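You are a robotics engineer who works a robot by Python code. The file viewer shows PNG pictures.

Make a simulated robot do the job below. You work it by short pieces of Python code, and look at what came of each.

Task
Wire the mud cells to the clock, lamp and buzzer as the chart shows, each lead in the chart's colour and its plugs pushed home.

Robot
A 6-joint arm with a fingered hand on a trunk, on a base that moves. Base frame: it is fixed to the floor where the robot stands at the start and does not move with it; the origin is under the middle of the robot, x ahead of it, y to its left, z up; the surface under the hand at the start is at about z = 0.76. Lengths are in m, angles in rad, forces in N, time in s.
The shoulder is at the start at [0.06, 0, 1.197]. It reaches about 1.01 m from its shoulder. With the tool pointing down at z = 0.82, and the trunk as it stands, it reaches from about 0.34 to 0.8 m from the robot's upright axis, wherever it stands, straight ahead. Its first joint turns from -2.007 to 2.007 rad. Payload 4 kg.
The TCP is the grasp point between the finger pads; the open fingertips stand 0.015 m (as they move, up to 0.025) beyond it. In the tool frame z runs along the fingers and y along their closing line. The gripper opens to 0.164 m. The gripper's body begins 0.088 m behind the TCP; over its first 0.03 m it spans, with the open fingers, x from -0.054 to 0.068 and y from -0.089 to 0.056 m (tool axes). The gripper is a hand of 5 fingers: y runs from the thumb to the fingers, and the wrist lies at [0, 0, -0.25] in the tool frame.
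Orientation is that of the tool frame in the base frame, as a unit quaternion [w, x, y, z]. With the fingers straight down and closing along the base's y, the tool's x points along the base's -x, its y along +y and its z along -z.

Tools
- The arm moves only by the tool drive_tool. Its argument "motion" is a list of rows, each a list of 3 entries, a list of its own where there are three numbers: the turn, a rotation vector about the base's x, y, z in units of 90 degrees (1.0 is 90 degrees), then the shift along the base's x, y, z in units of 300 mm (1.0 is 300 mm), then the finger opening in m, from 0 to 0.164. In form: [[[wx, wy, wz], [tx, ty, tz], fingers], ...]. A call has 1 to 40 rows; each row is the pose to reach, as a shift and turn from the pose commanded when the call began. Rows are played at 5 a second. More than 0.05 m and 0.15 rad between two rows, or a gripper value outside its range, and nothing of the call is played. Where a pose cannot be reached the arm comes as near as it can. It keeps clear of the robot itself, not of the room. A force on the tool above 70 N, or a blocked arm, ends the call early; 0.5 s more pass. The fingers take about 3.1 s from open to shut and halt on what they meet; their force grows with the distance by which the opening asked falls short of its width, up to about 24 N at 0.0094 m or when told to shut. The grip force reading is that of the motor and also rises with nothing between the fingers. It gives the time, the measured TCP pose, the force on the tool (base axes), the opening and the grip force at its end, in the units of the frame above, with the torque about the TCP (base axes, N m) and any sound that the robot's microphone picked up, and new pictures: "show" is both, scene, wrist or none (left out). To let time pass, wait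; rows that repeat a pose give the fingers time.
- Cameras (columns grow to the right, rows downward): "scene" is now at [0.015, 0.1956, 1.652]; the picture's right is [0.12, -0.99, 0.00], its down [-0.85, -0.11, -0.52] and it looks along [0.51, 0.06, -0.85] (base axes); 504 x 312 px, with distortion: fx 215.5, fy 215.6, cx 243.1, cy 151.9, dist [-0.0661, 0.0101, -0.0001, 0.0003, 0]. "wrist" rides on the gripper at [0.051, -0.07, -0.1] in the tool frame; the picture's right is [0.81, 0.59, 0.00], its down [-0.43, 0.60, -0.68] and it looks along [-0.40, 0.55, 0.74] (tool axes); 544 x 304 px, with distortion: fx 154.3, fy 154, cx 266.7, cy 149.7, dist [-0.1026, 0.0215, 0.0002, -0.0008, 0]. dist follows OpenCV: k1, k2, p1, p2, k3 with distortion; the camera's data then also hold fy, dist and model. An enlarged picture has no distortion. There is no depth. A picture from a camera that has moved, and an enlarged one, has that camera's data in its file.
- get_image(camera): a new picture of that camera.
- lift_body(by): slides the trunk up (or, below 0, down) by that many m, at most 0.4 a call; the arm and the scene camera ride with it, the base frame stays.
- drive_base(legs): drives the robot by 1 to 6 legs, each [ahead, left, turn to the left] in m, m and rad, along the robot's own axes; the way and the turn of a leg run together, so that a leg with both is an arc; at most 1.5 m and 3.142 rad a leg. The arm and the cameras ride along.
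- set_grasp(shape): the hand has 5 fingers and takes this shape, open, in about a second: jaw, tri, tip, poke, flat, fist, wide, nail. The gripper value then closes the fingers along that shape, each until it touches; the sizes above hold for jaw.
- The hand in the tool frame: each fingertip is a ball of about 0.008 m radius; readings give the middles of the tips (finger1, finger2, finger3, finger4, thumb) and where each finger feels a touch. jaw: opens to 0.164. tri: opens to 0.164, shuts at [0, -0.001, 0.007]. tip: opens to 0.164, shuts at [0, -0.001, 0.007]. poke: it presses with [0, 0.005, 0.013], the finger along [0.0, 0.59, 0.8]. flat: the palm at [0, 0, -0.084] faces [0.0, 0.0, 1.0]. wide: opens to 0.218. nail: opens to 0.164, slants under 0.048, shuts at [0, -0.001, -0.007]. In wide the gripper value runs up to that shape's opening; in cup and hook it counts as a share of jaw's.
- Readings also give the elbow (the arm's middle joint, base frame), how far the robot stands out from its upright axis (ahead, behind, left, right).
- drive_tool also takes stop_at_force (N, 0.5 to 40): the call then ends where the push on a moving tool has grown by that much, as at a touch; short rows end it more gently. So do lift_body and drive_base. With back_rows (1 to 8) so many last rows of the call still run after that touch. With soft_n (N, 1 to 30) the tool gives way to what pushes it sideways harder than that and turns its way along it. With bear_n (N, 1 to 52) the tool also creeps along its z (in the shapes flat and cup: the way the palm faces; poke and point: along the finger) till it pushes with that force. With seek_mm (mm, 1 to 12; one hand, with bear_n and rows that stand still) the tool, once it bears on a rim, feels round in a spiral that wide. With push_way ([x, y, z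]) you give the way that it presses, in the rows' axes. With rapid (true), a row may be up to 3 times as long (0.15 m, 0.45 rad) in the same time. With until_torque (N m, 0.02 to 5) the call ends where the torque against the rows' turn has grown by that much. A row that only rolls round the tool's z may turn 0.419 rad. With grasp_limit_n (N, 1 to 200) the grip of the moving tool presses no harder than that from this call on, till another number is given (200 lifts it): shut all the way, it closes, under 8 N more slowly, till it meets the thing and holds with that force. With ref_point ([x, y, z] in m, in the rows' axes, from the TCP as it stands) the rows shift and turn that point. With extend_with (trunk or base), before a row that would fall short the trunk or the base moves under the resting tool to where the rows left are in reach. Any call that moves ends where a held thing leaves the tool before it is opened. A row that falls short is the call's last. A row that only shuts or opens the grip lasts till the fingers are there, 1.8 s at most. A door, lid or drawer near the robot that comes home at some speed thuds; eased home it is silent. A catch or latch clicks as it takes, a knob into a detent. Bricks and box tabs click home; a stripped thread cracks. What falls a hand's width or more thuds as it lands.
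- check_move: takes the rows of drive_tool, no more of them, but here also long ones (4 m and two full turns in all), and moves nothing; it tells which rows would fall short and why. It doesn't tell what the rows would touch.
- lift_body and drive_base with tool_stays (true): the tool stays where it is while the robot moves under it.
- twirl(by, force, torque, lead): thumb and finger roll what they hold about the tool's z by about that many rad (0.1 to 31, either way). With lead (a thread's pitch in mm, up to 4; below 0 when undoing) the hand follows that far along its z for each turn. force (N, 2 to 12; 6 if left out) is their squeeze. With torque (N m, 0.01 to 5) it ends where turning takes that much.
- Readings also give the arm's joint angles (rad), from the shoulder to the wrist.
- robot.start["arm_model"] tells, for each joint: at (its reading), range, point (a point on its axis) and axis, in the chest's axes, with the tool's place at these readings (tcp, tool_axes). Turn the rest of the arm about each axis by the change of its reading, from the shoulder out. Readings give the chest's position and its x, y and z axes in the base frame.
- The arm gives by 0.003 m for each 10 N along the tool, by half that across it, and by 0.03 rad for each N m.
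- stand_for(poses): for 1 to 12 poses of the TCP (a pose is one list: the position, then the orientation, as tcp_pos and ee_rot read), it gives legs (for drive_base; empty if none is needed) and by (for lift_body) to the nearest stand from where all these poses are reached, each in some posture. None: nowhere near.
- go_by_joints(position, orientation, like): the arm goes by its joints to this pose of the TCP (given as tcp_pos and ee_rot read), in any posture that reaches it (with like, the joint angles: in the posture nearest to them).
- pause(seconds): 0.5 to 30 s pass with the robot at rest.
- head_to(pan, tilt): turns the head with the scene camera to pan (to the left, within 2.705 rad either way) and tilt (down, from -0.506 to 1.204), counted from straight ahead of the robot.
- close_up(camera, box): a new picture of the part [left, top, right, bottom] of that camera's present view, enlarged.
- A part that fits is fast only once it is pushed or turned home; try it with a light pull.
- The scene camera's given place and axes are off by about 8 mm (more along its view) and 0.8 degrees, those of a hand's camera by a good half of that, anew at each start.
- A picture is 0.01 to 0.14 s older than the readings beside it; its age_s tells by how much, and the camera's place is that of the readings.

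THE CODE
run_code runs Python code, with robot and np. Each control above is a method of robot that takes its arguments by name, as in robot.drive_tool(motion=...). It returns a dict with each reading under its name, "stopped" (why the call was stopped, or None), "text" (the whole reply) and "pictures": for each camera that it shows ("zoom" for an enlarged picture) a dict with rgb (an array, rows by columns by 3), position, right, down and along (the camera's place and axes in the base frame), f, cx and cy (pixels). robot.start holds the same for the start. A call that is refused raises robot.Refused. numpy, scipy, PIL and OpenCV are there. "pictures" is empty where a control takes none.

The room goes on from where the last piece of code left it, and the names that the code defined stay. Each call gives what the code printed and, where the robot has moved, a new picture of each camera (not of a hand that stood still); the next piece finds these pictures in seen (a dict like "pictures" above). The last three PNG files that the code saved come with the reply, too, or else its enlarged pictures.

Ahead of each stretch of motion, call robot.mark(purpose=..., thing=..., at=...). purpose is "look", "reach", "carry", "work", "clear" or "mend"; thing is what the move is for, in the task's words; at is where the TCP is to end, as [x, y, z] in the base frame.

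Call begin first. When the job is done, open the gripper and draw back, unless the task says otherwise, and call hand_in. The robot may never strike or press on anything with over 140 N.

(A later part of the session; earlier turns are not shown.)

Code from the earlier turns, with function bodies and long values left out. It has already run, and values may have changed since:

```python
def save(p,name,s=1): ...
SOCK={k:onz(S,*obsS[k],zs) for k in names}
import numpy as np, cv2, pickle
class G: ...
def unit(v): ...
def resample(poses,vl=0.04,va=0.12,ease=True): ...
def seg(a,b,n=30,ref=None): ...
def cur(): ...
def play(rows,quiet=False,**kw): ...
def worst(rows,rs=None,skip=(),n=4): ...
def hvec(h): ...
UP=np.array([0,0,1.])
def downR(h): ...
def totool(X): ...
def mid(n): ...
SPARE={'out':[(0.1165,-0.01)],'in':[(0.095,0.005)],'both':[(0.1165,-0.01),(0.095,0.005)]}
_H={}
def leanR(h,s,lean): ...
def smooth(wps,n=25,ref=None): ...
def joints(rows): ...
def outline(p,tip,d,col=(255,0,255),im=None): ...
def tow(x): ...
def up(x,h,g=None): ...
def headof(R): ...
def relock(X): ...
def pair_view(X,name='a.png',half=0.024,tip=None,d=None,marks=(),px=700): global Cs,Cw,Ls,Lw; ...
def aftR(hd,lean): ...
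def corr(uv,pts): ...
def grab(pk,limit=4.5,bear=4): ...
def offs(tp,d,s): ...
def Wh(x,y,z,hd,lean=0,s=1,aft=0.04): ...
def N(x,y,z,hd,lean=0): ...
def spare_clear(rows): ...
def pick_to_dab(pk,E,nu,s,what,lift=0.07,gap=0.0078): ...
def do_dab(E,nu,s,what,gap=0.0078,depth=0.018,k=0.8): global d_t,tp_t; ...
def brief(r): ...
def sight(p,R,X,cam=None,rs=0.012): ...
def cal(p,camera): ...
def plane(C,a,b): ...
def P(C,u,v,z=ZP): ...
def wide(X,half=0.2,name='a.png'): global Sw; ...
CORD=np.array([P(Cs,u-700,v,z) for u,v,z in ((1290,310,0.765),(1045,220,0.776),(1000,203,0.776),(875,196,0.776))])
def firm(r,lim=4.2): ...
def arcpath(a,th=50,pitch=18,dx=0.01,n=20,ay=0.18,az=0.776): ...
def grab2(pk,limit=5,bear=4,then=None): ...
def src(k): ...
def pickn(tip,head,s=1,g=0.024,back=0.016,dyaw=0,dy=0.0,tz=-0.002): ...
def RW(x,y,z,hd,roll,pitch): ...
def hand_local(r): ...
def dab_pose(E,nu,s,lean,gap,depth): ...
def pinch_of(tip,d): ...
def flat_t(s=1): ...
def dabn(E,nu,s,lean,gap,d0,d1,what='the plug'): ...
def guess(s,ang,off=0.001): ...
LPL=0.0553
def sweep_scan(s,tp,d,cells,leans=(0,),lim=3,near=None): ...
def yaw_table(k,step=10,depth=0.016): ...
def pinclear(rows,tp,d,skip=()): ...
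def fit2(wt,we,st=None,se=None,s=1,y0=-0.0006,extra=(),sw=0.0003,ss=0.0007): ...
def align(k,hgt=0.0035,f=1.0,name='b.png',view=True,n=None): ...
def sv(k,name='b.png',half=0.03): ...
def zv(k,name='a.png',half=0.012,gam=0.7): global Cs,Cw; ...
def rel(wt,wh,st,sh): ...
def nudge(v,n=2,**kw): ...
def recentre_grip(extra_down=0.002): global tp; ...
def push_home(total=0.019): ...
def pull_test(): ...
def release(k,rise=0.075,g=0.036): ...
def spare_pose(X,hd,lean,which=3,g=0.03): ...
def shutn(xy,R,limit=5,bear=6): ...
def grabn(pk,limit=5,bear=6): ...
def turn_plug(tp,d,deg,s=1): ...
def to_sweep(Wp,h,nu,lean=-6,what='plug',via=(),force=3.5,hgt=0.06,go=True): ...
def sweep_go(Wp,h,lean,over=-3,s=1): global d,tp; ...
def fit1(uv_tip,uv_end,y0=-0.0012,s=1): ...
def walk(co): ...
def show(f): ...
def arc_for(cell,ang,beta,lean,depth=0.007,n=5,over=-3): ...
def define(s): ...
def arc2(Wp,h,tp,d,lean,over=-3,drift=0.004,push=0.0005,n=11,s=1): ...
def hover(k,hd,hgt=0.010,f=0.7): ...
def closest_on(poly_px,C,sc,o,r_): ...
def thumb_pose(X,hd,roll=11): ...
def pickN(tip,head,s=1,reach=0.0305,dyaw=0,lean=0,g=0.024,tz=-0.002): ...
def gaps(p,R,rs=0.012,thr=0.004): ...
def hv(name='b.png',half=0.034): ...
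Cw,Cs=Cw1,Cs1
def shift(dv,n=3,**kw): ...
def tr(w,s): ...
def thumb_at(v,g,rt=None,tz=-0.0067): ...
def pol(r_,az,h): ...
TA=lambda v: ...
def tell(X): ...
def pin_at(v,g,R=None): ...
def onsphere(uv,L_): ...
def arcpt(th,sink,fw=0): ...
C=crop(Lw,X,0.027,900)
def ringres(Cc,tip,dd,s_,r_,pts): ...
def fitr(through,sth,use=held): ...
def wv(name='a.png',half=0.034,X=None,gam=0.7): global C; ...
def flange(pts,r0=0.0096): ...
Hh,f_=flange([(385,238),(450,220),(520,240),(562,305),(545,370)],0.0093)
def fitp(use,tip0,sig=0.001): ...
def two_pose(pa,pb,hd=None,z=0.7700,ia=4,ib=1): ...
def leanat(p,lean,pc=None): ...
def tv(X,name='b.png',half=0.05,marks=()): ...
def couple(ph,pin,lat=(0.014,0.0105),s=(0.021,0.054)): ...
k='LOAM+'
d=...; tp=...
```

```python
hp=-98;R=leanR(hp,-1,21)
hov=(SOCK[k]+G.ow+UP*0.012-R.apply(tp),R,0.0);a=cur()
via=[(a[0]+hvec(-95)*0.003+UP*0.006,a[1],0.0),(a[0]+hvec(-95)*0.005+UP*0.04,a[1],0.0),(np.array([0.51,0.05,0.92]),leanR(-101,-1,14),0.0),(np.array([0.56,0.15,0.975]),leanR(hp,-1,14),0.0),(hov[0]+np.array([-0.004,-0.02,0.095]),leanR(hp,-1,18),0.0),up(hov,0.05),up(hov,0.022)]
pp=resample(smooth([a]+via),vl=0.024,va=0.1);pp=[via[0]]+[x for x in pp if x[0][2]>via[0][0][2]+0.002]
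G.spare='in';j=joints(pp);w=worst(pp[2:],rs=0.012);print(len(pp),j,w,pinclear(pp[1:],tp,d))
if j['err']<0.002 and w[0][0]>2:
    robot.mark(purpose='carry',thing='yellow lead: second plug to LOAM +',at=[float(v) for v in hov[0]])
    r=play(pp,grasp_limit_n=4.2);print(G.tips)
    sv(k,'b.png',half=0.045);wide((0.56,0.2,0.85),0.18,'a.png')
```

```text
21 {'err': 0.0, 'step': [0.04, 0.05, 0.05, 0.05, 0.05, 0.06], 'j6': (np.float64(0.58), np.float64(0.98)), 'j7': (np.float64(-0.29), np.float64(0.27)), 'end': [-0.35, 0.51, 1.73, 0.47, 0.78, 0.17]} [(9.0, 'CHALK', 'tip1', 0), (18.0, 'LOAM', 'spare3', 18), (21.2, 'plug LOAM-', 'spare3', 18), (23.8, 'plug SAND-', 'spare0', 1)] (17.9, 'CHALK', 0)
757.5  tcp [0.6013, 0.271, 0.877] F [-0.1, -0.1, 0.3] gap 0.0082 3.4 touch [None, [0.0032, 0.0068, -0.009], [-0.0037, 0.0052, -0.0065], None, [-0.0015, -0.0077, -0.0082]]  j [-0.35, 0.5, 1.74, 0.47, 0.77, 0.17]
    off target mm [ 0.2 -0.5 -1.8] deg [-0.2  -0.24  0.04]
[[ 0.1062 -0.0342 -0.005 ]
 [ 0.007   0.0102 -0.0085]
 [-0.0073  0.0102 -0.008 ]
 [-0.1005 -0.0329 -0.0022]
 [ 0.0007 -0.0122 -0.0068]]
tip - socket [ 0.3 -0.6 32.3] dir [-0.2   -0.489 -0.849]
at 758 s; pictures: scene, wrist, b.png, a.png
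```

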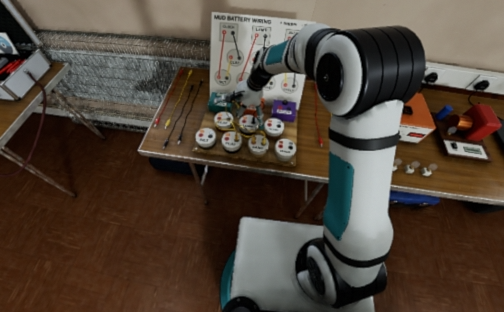

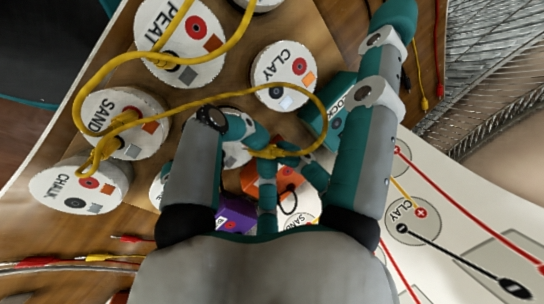

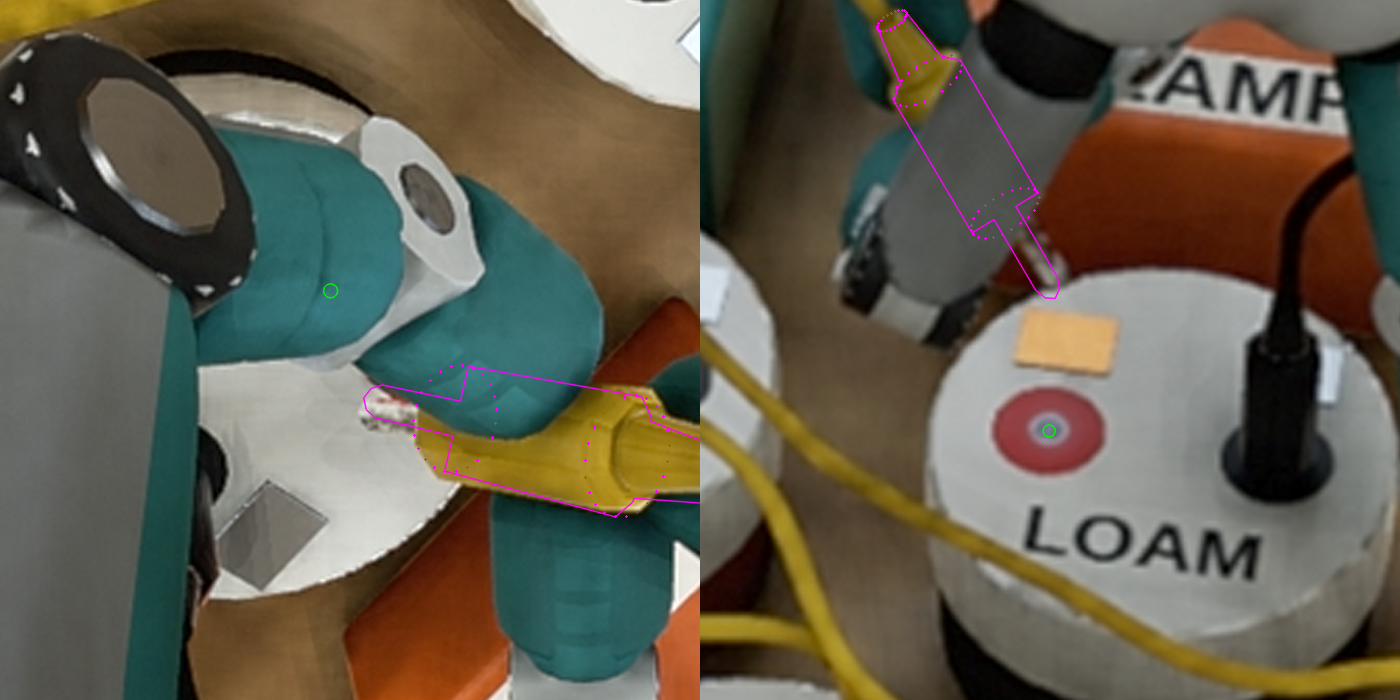

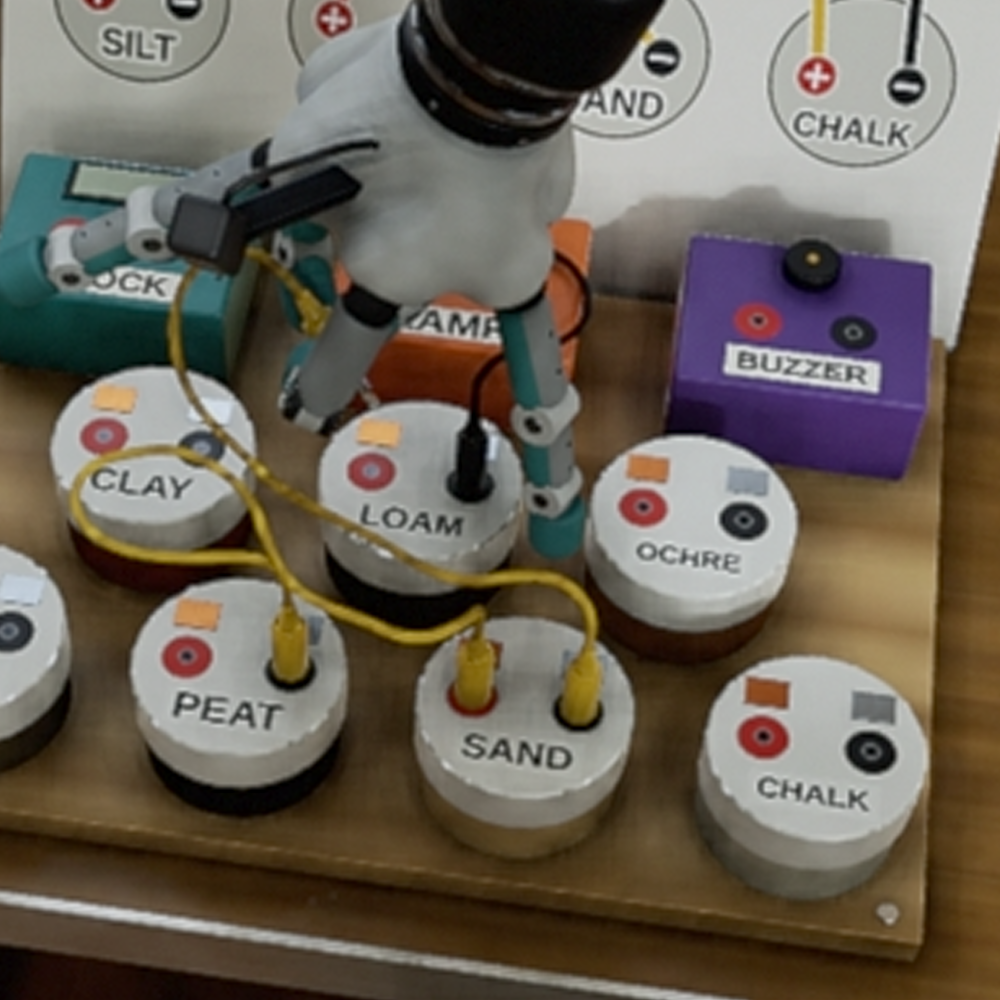

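```python
tp,d=fit3([('w',0.0,(357,413),0.3),('w',0.0455,(648,453),0.5),('s',0.0,(1062,286),0.6),('s',LPL,(892,20),0.6)],through=[0,-0.001,-0.0085],sth=0.001,s=-1)
relock(SOCK[k])
w=G.R.apply(d);print(w,np.degrees(np.arcsin(-w[2])))
e=tow(tp-d*0.0013)-SOCK[k]-G.ow;print(e)
a=cur();tgt=UP*0.0055-unit(w*[1,1,0])*0.001
rows=[(a[0]+(tgt-e)*f,a[1],0.0) for f in (0.15,0.4,0.65,0.85,0.96,1,1)]
print(worst(rows,rs=0.012))
r=play(rows,stop_at_force=3)
zv(k,'a.png',half=0.014)
```

```text
tip [-0.03   -0.0056  0.0122] down 35.3 side -7.1 pinch [-0.0001 -0.001  -0.009 ] to tip 0.0369 offs -1.1 res [0.5 1.1 1.5 1.6 0.5]
ow [0.1 0.6 0. ] os [-0.9 -0.2  0. ]
[-0.1958 -0.5304 -0.8249] 55.574220991858056
[ 0.0008 -0.002   0.0349]
[(4.3, 'LOAM', 'spare3', 5), (12.0, 'plug LOAM-', 'spare3', 5), (16.1, 'SAND', 'spare3', 4), (20.5, 'OCHRE', 'spare3', 2)]
759.3  tcp [0.6014, 0.2746, 0.849] F [-0.8, 0.4, 0.1] gap 0.0082 3.0 touch [None, [0.003, 0.0061, -0.0084], [-0.0043, 0.005, -0.0061], None, [-0.0011, -0.0079, -0.0083]]  j [-0.36, 0.55, 1.75, 0.49, 0.72, 0.14]
    off target mm [ 0.7  0.2 -0.3] deg [-0.28 -0.32  0.02]
at 759 s; pictures: scene, wrist, a.png
```

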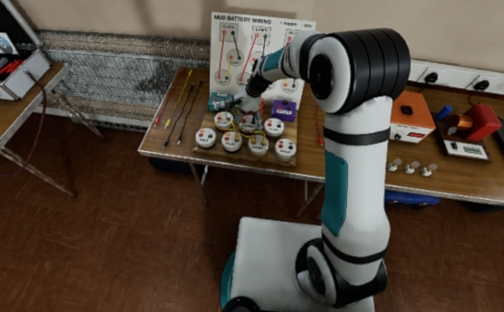

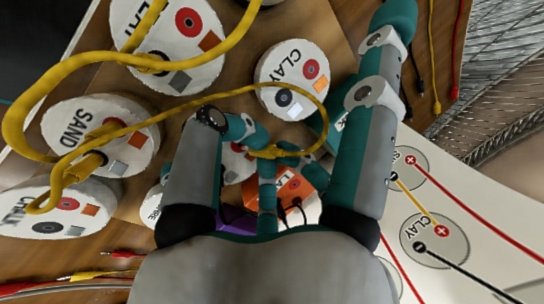

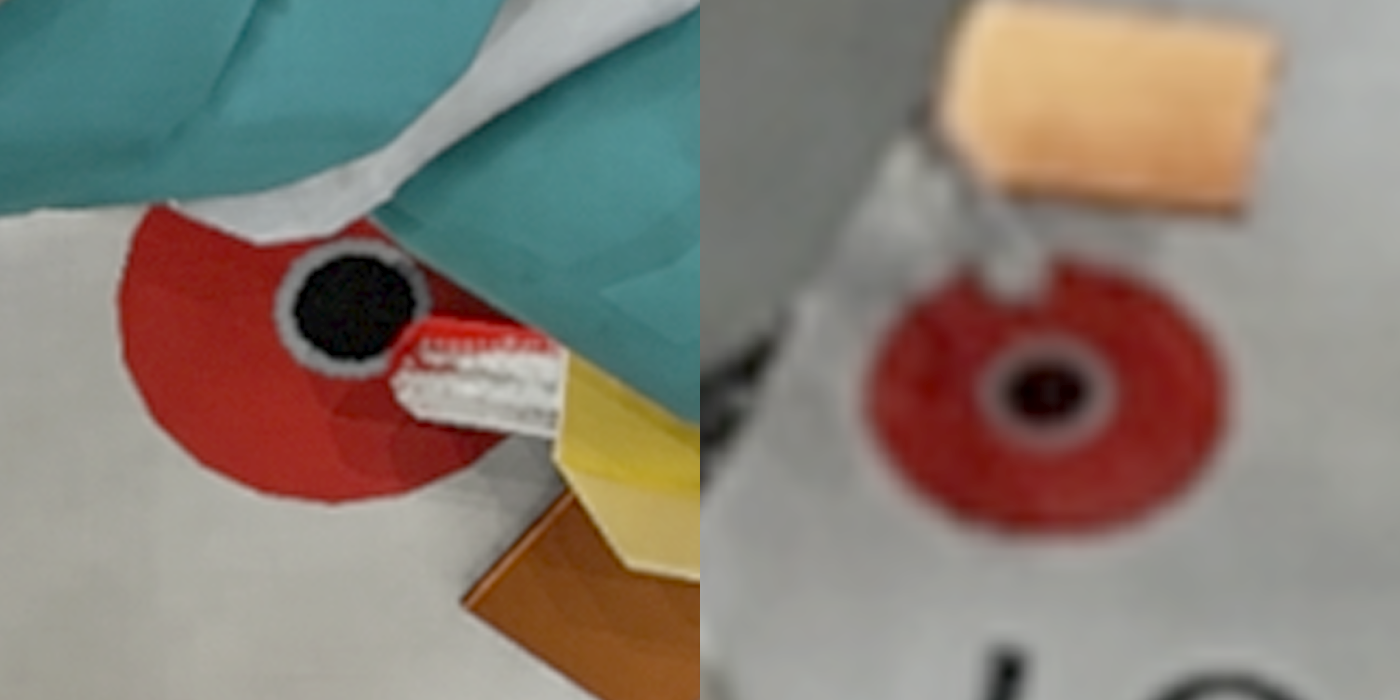

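```python
e=rel((420,366),(353,308),(1020,278),(1047,392))
define('''
def pivot_rows(e,th1=89,push=0.0012,step=5.0,dyaw=0,hold=4,last=-0.0033):
    """rows: (entry, arc). The pin's end goes into the hole's mouth, then the pinch swings up over it while the hand comes upright. e: pin's end against the hole"""
    w=G.R.apply(d);u=unit(w*[1,1,0]);a=cur();pc=pinch_of(tp,d)
    th0=np.degrees(np.arcsin(-w[2]))
    rho=np.linalg.norm(tp-pc)-0.0013
    ax=lambda t: np.cos(np.radians(t))*u-np.sin(np.radians(t))*UP
    z0=np.interp(th0,[40,50,60,70],[0.0,-0.0006,-0.0015,-0.0022])-push*np.sin(np.radians(th0))
    tipat=lambda t: u*np.interp(t,[th0,90],[0.0008+push*np.cos(np.radians(th0)),0.0012])+UP*np.interp(t,[th0,(th0+90)/2,90],[z0,z0*0.3+last*0.7,last])
    c0=a[0]+a[1].apply(pc)
    t1=tipat(th0);m=-u*0.0002+UP*0.0014
    Ry=Rot.from_rotvec(UP*np.radians(dyaw))*a[1];pe=tp-d*0.0013
    xs=([(e+m)/2] if e[2]>0.0035 else [])+[m,(m+t1)/2,t1,t1]
    ent=[(a[0]+x-e,a[1],0.0) for x in xs]
    Rv=downR(headof(G.R)+dyaw)*G.R.inv()*a[1]
    sl=Slerp([0,1],Rot.concatenate([a[1],Rv]));arc=[]
    for t in np.linspace(th0,th1,max(2,int(np.ceil((th1-th0)/step)))+1)[1:]:
        R=sl(float(np.clip((t-th0-hold)/(th1-th0-hold),0,1)))
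        arc.append((c0+tipat(t)-e-rho*(ax(t)-ax(th0))-R.apply(pc),R,0.0))
    return ent,arc
''')
ent,arc=pivot_rows(e,step=4.2)
SPARE['now']=[(0.1005,-0.0015)];G.spare='now';_H.clear()
off=SOCK[k]-(cur()[0]+cur()[1].apply(tp-d*0.0013)-e)
for x in ent[-1:]+arc: print(((x[0]-cur()[0])*1000).round(1),gaps(x[0]+off,x[1],thr=0.005))
```

```text
tip - hole mm [0.75 1.68 7.38] miss 0.22 model [0.7 0.9 5.9]
[-1.3 -3.1 -9.5] 
[-2.  -5.1 -8.3] 
[-2.9 -7.7 -7.4] 
[ -3.7 -10.3  -6.7] 
[ -4.6 -13.   -6.2] 
[ -5.5 -15.8  -5.6] 
[ -6.5 -18.6  -5.3] 
[ -7.4 -21.4  -5.1] 
[ -8.4 -24.3  -5.1]
at 759 s; pictures: none, as the robot has not moved
```

```python
robot.mark(purpose='work',thing='set the yellow plug into LOAM +',at=[float(v) for v in arc[-1][0]])
r=play(ent+[ent[-1]],stop_at_force=4);print(r.get('mean force'))
zv(k,'a.png',half=0.014)
```

```text
760.8  tcp [0.5988, 0.2721, 0.8401] F [-0.4, -0.6, 0.1] gap 0.0082 3.3 touch [None, None, [-0.0041, 0.005, -0.0058], None, [-0.0014, -0.008, -0.0083]]  j [-0.35, 0.56, 1.76, 0.51, 0.7, 0.12]
    off target mm [-0.6  0.8  0.3] deg [-0.28 -0.32  0.02]
[-0.05, 0.01, -0.07]
at 761 s; pictures: scene, wrist, a.png
```

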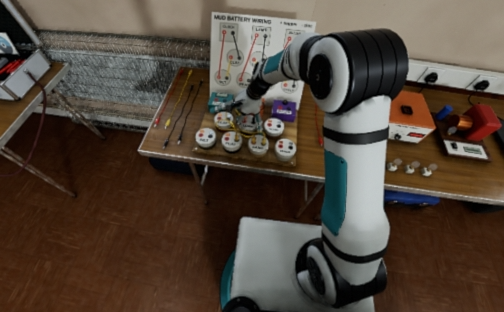

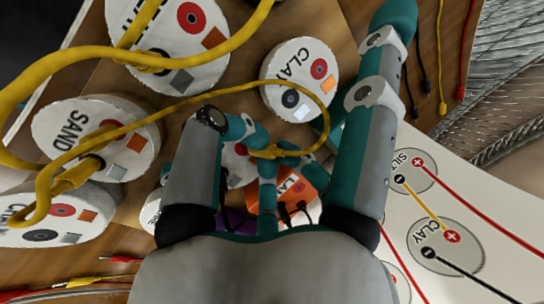

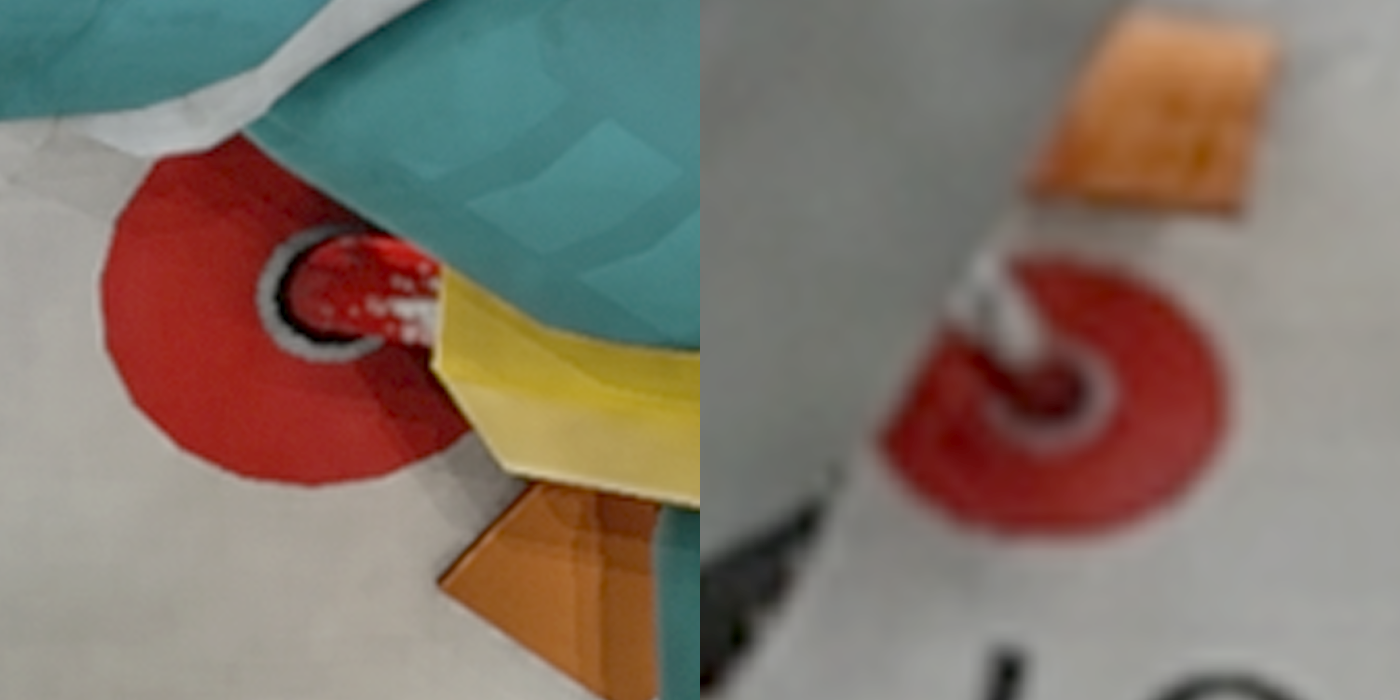

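```python
w=G.R.apply(d)
ex=lambda f: w*0.0011*(1-f)-UP*0.0005*f
arc2_=[(ent[-1][0]+ex(0),ent[-1][1],0.0)]+[(x[0]+ex((i+1)/len(arc)),x[1],0.0) for i,x in enumerate(arc)]
r=play(arc2_[:5]+[arc2_[4]]*2,stop_at_force=4);print(r.get('mean force'),G.tips)
zv(k,'a.png',half=0.03)
```

```text
762.7  tcp [0.5954, 0.2621, 0.8431] F [0.7, 0.0, 1.0] gap 0.0001 3.0 touch [None, None, None, None, [-0.0028, -0.0024, -0.0071]]  j [-0.4, 0.57, 1.71, 0.26, 0.78, 0.36]
    off target mm [-0.5  1.   0.6] deg [-0.32  0.05  0.17]
[0.42, 0.05, 0.18] [[ 0.1115 -0.0364 -0.0098]
 [ 0.0074  0.0073 -0.0058]
 [-0.0062  0.0072 -0.006 ]
 [-0.1117 -0.0358 -0.0109]
 [-0.0002 -0.0073 -0.0066]]
at 763 s; pictures: scene, wrist, a.png
```

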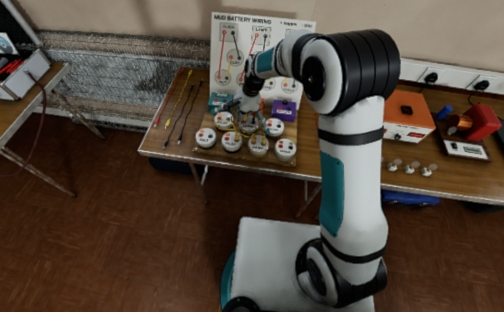

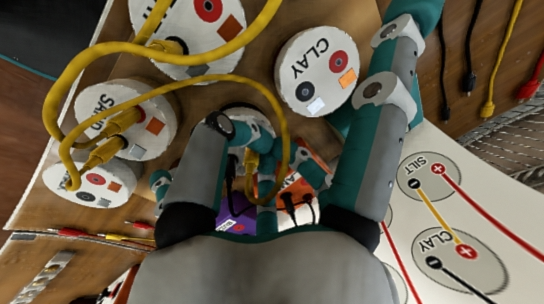

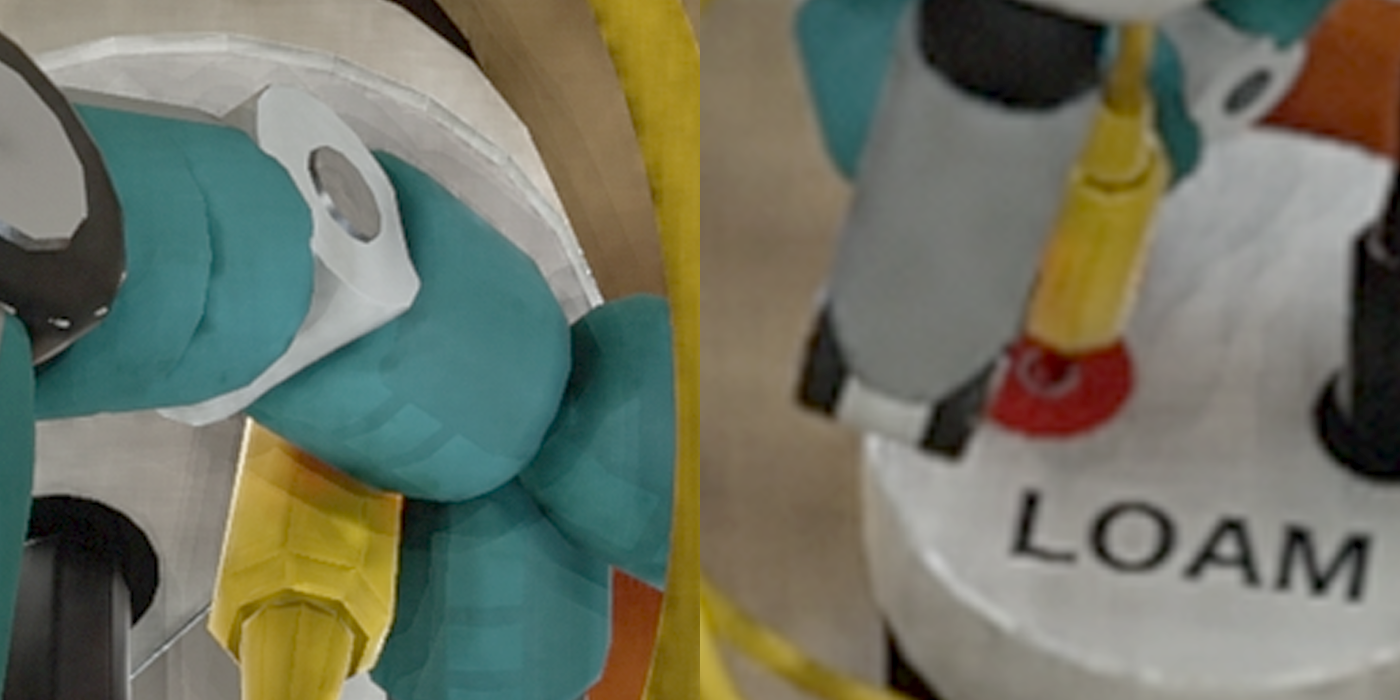

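```python
a=cur()
robot.mark(purpose='mend',thing='yellow plug standing in LOAM +',at=[float(v) for v in a[0]])
r=play([(a[0],a[1],0.012),(a[0],a[1],0.024),(a[0],a[1],0.032),(a[0],a[1],0.032)]);print(G.tips)
pair_view(SOCK[k]+UP*0.025,'a.png',half=0.035)
```

```text
764.9  tcp [0.5953, 0.262, 0.843] F [0.7, -0.2, 0.1] gap 0.0316 0.0 touch None  j [-0.39, 0.57, 1.71, 0.26, 0.78, 0.36]
    off target mm [-0.6  0.9  0.5] deg [-0.32  0.05  0.17]
[[ 0.1136 -0.0366 -0.0118]
 [ 0.014   0.0191 -0.0067]
 [-0.0142  0.0198 -0.0074]
 [-0.1127 -0.0368 -0.0102]
 [ 0.0009 -0.025  -0.0079]]
at 765 s; pictures: scene, wrist, a.png
```

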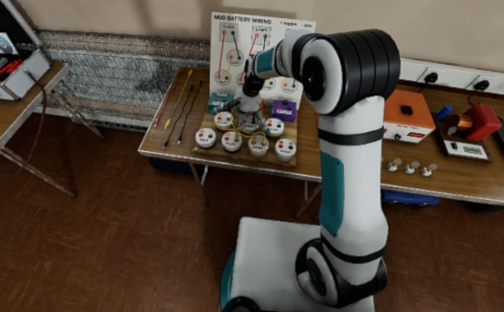

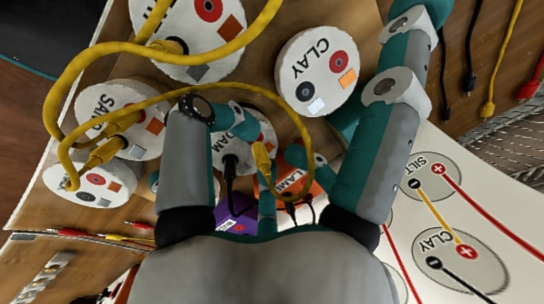

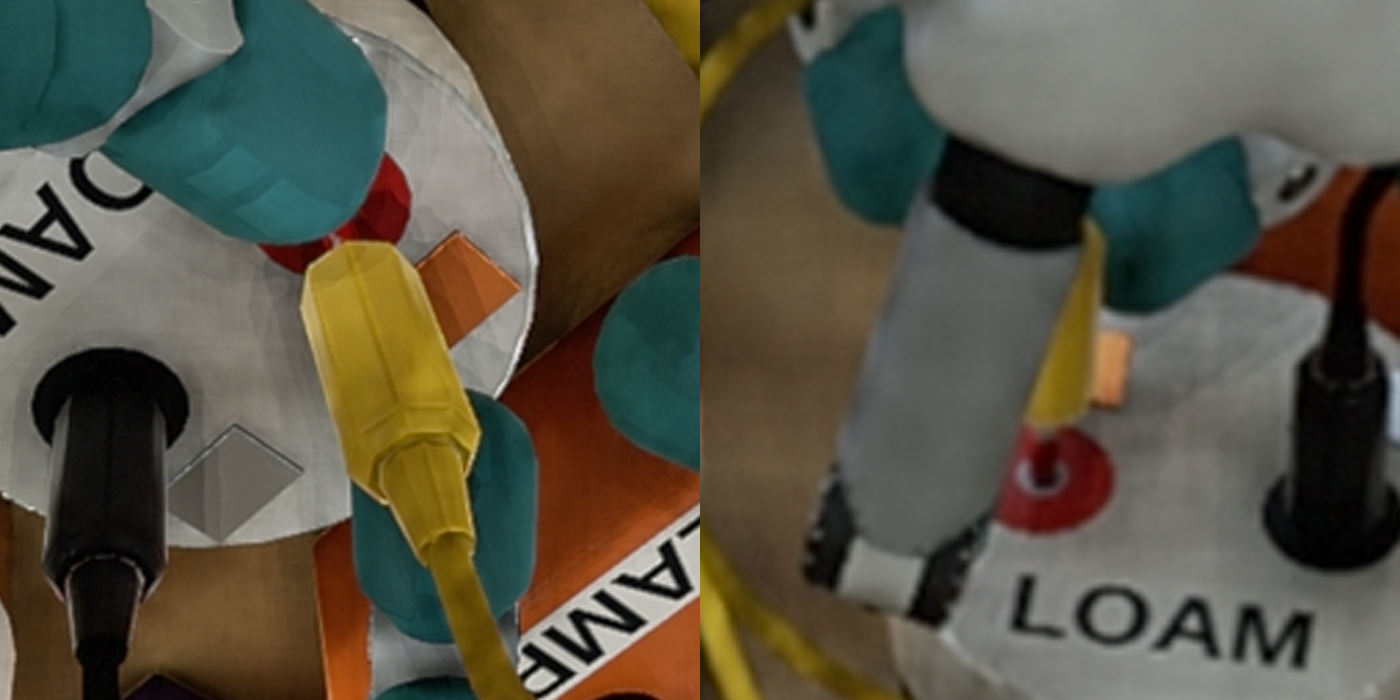

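```python
define('''
def fitH(rings,rim=None,pts=(),Cc=None,depth=0.004):
    """a plug that stands in the socket k: its lean and depth from ring edge pixels; rim: pixels on the flange's rim"""
    global Hh,Hc
    Cc=Cc or C
    if rim is not None:
        Q=np.array([P(Cc,*p_,0.821)[:2] for p_ in rim])
        so=least_squares(lambda c: np.linalg.norm(Q-c,axis=1)-0.0093,SOCK[k][:2]+G.ow[:2],x_scale=1e-3);Hh=np.r_[so.x,0.821];print('hole',((Hh-SOCK[k])*1000).round(1),(so.fun*1000).round(1))
    Hc=Hh+cur()[0]-G.p
    def un(x): ax=unit(np.array([x[0]*0.03,x[1]*0.03,1]));return Hh+np.array([x[3],x[4],0])*1e-3-ax*(depth+x[2]*1e-3),ax
    def f(x):
        a,ax=un(x);o=[]
        for nm,q in rings.items(): o+=list(np.array(ringres(Cc,a,-ax,*RING[nm],q))/(5*Cc['f']/2000))
        for p_ in pts:
            oo,r_=ray(Cs,p_[1][0]-700,p_[1][1]);oo=oo+Hh-P(Cs,p_[2][0]-700,p_[2][1],0.821);o+=list(np.cross(a+ax*p_[0]-oo,r_)/0.0008)
        return np.array(o+[x[2]/4,x[3]/0.4,x[4]/0.4])
    x=np.zeros(5)
    for it in range(25):
        r0=f(x);J_=np.array([(f(x+0.3*np.eye(5)[i])-f(x-0.3*np.eye(5)[i]))/0.6 for i in range(5)]).T
        st=-np.linalg.solve(J_.T@J_+0.02*np.eye(5),J_.T@r0);x=x+st*min(1,3/max(1e-9,np.abs(st).max()))
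        if np.abs(st).max()<0.02: break
    a,ax=un(x);print('depth',round(depth*1000+x[2],1),'lean',np.degrees(np.arccos(ax[2])).round(1),'toward',np.degrees(np.arctan2(ax[1],ax[0])).round(0),'axis',ax.round(3),'rms',np.sqrt(np.mean(f(x)**2)).round(2))
    save(outline(Cc,a,-ax),'b.png');return a,ax
''')
pa_,ax=fitH({'bot':[(302,300),(308,268),(345,241),(388,243),(415,268)],'sh':[(350,470),(402,407),(445,408),(480,435)],'bb':[(378,478),(388,452),(420,440),(452,448),(465,470)],'be':[(420,555),(428,540),(448,533),(468,537)]},rim=[(388,153),(411,200),(398,238),(262,248),(300,272)],Cc=Cw)
print(((tow(G.tips)-Hh)*1000).round(1))
for t in tow(G.tips)[[1,2,4]]:
    v=t-pa_;print((v@ax).round(4),np.linalg.norm(np.cross(v,ax)).round(4))
```

```text
hole [-1.1  1.7 -0. ] [ 0.   0.1 -0.1  0.   0. ]
depth 3.7 lean 8.1 toward -2.0 axis [ 0.141 -0.005  0.99 ] rms 0.6
[[-16.9 122.8  56.7]
 [ 25.1  19.6  31.4]
 [ 22.   -8.   26.3]
 [-47.3 -96.4   9.2]
 [-20.4  12.7  30. ]]
0.0382 0.0282
0.0329 0.0196
0.0305 0.0276
at 765 s; pictures: b.png
```

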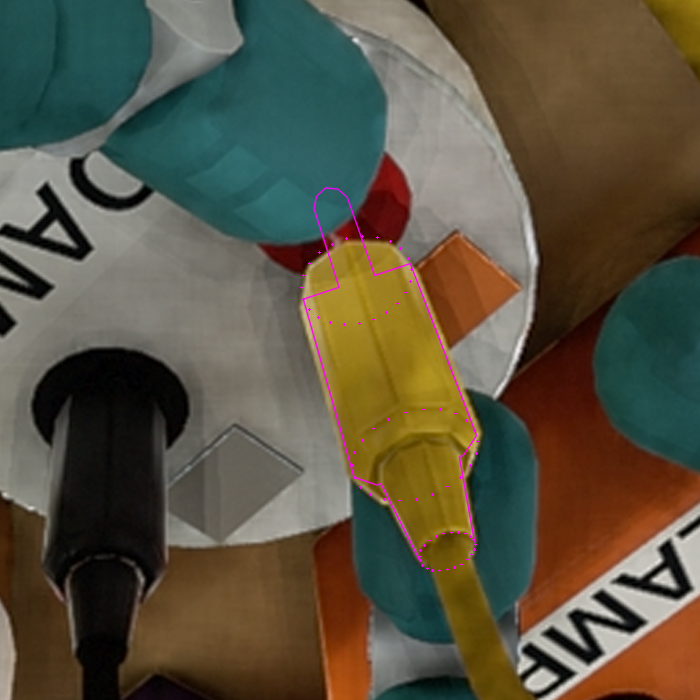

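```python
Rv=downR(headof(G.R))*G.R.inv()*cur()[1]
c=(pa_+ax*0.037-Hh)*1000;print(c.round(1))
b=pin_at(c-np.array([1.5,0,0]),0.026,Rv)
pp=resample(seg(cur(),b,ref=np.array([0,0,G.tz])),vl=0.005,va=0.07)
G.spare='out';print(len(pp),worst(pp,rs=0.021))
robot.mark(purpose='reach',thing='yellow plug in LOAM +, to push it home',at=[float(v) for v in b[0]])
r=play(pp,stop_at_force=3)
wv(X=Hh+UP*0.022,half=0.034);save(C['rgb'],'a.png')
```

```text
[ 4.8  0.  32.9]
5 [(7.1, 'OCHRE', 'spare3', 0), (13.5, 'SAND', 'spare3', 0), (16.0, 'plug LOAM-', 'tip2', 4), (18.7, 'LOAM', 'tip2', 0)]
766.4  tcp [0.5949, 0.2511, 0.8452] F [-0.9, -0.6, -0.3] gap 0.029 3.1 touch None  j [-0.46, 0.61, 1.62, 0.0, 0.91, 0.59]
    off target mm [-1.1  0.1 -0.6] deg [-0.09 -0.17  0.14]
at 766 s; pictures: scene, wrist, a.png
```

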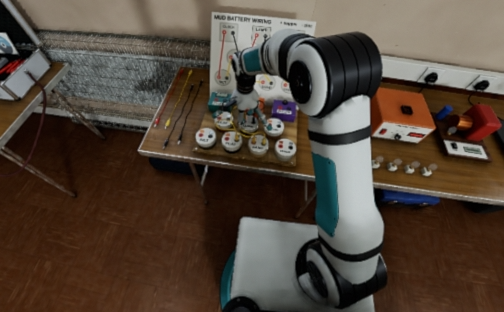

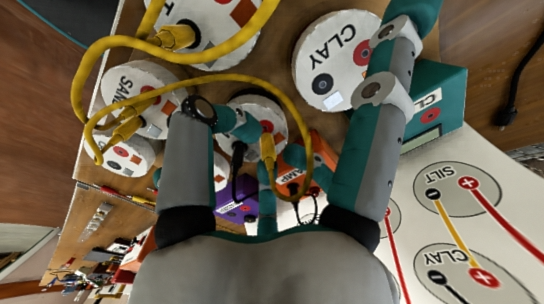

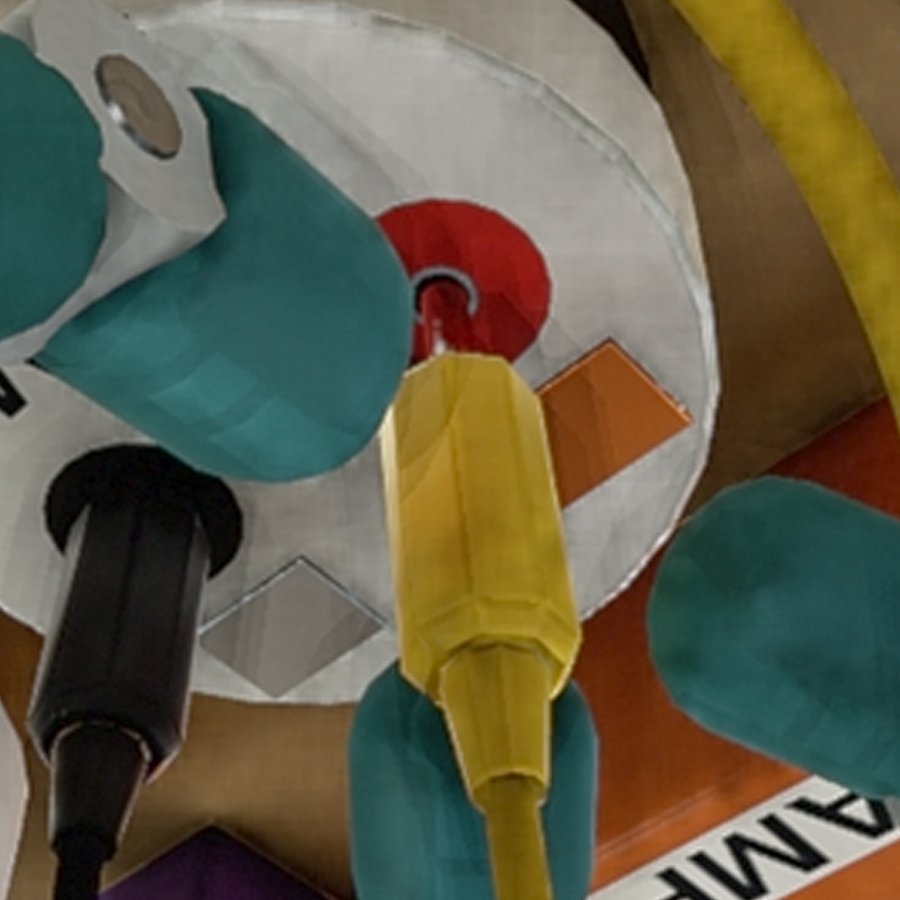

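```python
pa_,ax=fitH({'bot':[(381,428),(402,376),(445,352),(500,358),(535,395)],'sh':[(402,672),(420,622),(475,598),(535,604),(581,632)],'bb':[(440,685),(455,655),(495,643),(535,648),(552,680)],'be':[(474,797),(485,780),(510,773),(540,780)]},rim=[(380,215),(445,199),(510,218),(551,290),(520,355)])
def where():
    s_=(totool(pa_)[2]-G.tz)/(-G.R.inv().apply(ax)[2]);q=totool(pa_+ax*s_);print('axis at the tips (tool)',(q*1000).round(1),'reach',round(s_*1000,1));return q,s_
q,s_=where()
define('''
def shut_on(q,grip=8):
    """centres the fingers on the standing plug, shuts, and brings the pinch over the hole with a first small push"""
    global tp,d,Hc
    dv=G.R.apply([q[0],min(q[1]+0.0010,0.002) if q[1]>-0.001 else q[1]+0.001,0]);a=cur()
    c=tow(np.array([0,-0.001,G.tz]))+dv
    p=a[0]+dv;r=play([(p,a[1],a[2]),(p,a[1],0.0),(p,a[1],0.0)],grasp_limit_n=grip)
    t=r.get('touch') or [None]*5
    if not all(t[i] is not None for i in (1,2,4)): print('NOT THREE');return False
    m=np.r_[(Hh-c)[:2],0];print('   to the axis',(m*1000).round(1))
    r=play([(p+m*f-UP*z,a[1],0.0) for f,z in ((0.4,0.0004),(0.8,0.001),(1,0.002),(1,0.003),(1,0.003))],stop_at_force=8)
    t=r.get('touch') or [None]*5
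    return all(t[i] is not None for i in (1,2,4))
''')
if abs(q[0])<0.004 and abs(q[1])<0.006:
    good=shut_on(q);print(good,G.tips)
    d=np.array([0,0,1.0]);tp=np.array([0,-0.001,G.tz+s_]);wv()
```

```text
hole [-1.1  0.5 -0. ] [-0.1 -0.   0.1 -0.  -0. ]
depth 4.2 lean 8.1 toward -2.0 axis [ 0.14  -0.005  0.99 ] rms 0.59
axis at the tips (tool) [-0.2  0.6 -7.8] reach 36.5
769.1  tcp [0.5972, 0.2504, 0.8458] F [-1.3, -0.4, 0.8] gap 0.0093 8.2 touch [None, [0.0044, 0.0057, -0.0094], [-0.0029, 0.0051, -0.0078], None, [0.0002, -0.0071, -0.0013]]  j [-0.45, 0.61, 1.61, 0.0, 0.92, 0.59]
    off target mm [-0.4 -0.2  0. ] deg [-0.09 -0.17  0.14]
   to the axis [-4.6  0.1  0. ]
770.3  tcp [0.5948, 0.2502, 0.8445] F [1.4, -0.7, 0.3] gap 0.0092 8.2 touch [None, [0.0035, 0.006, -0.0096], [-0.0026, 0.0051, -0.0075], None, [-0.0001, -0.0057, -0.0063]]  j [-0.46, 0.6, 1.63, 0.0, 0.9, 0.59]
    off target mm [ 1.8 -0.5  1.7] deg [-0.01 -0.26  0.14]
True [[ 0.096  -0.0311  0.0014]
 [ 0.0085  0.01   -0.0079]
 [-0.007   0.0092 -0.0078]
 [-0.0899 -0.0292  0.0048]
 [-0.0003 -0.0121 -0.0079]]
at 770 s; pictures: scene, wrist, b.png, a.png
```

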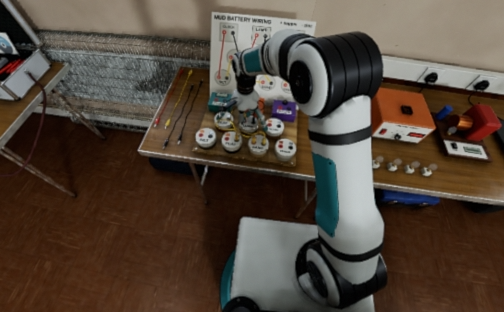

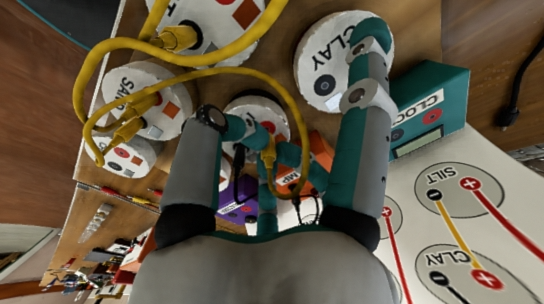

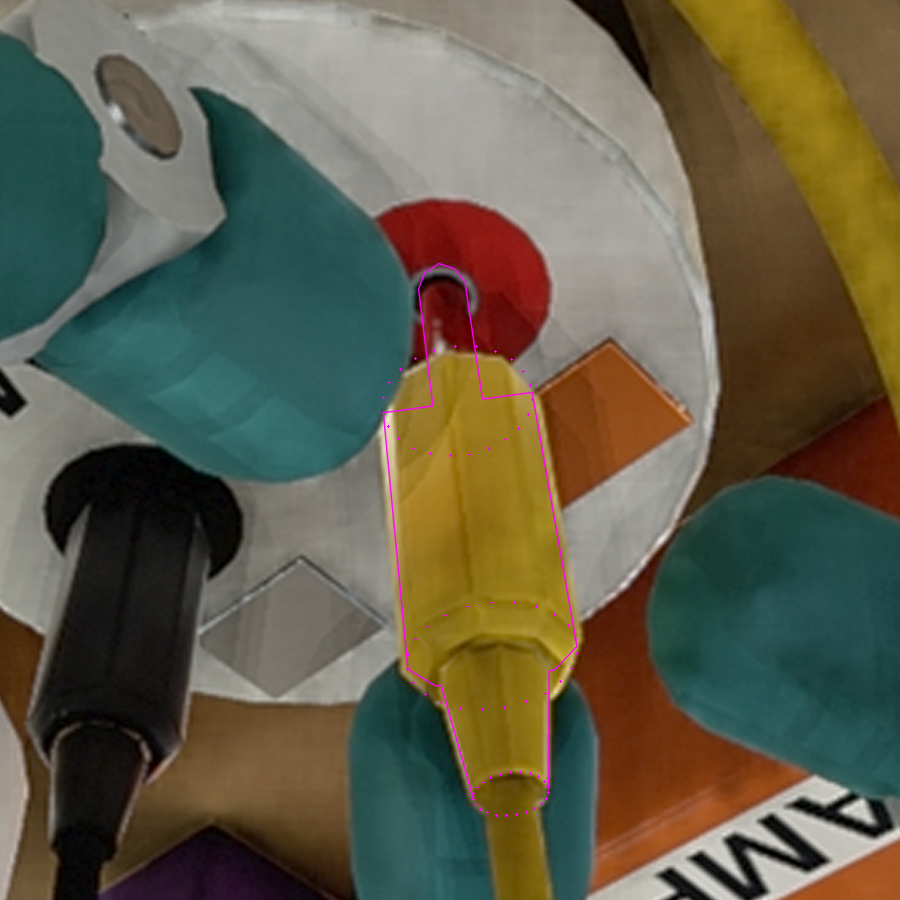

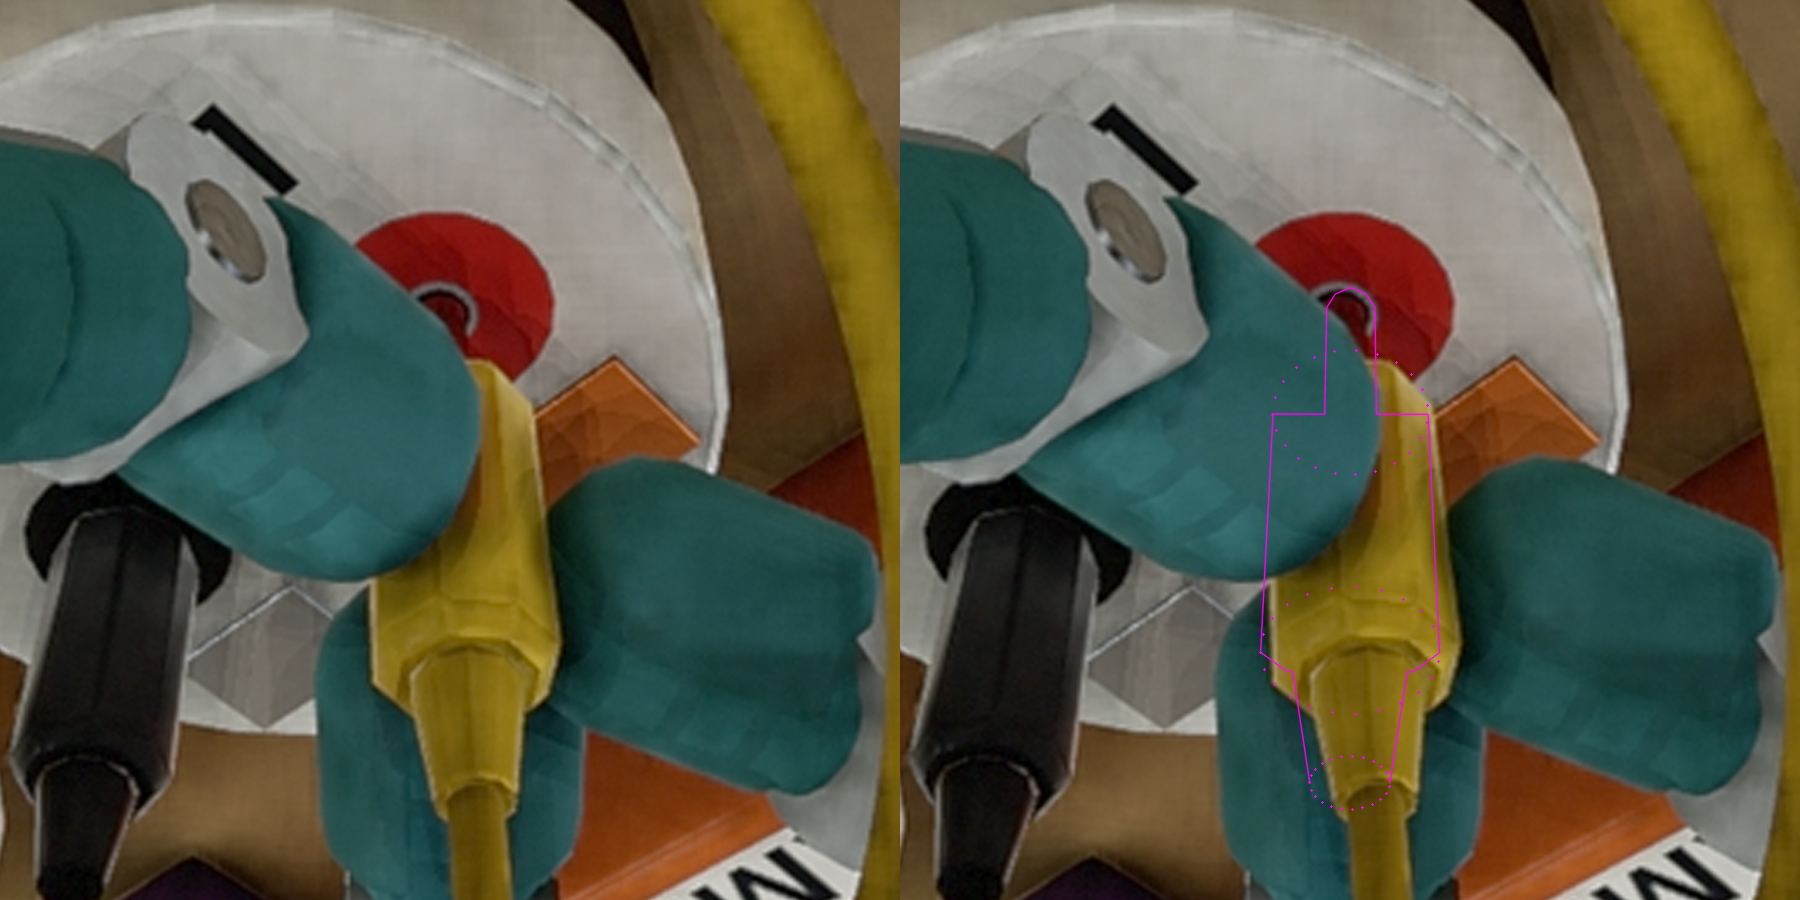

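```python
r=press(0.0175,lean=0,grip=18,side=(-0.001,0,0));wv('a.png')
define('''
def pull2(extra=0.0032):
    a=cur();F=(G.r.get('mean force') or G.r['force'])[2];h=F*0.0005+extra
    robot.mark(purpose='work',thing='light pull on the plug in '+k.replace('-','−'),at=[float(v) for v in a[0]+UP*h])
    z0=G.p[2]
    r=play([up(a,h*0.4),up(a,h*0.8),up(a,h),up(a,h),up(a,h),up(a,h)],quiet=True);f=r['mean force'][2];print('   pull: up',round(h*1000,1),'rose',round((G.p[2]-z0)*1000,1),'Fz',f,r.get('heard'))
    return f
''')
if r.get('heard'):
    f=pull2();wv('b.png')
```

```text
772.5  tcp [0.5924, 0.2514, 0.8309] F [-0.6, -2.8, 13.3] gap 0.0093 17.4 touch [[0.0892, -0.0289, 0.01], [0.0039, 0.006, -0.0069], [-0.0021, 0.0059, -0.0047], None, [-0.0005, -0.0063, -0.0054]] HEARD snap j [-0.45, 0.62, 1.64, 0.02, 0.87, 0.58]
    off target mm [0.4 0.7 5.6] deg [ 0.64 -0.14 -0.02]
   tips over the socket [ 7.6 19.  18.6  3.5 18.6] None
   pull: up 9.9 rose 4.9 Fz -0.92 None
at 775 s; pictures: scene, wrist, a.png, b.png
```

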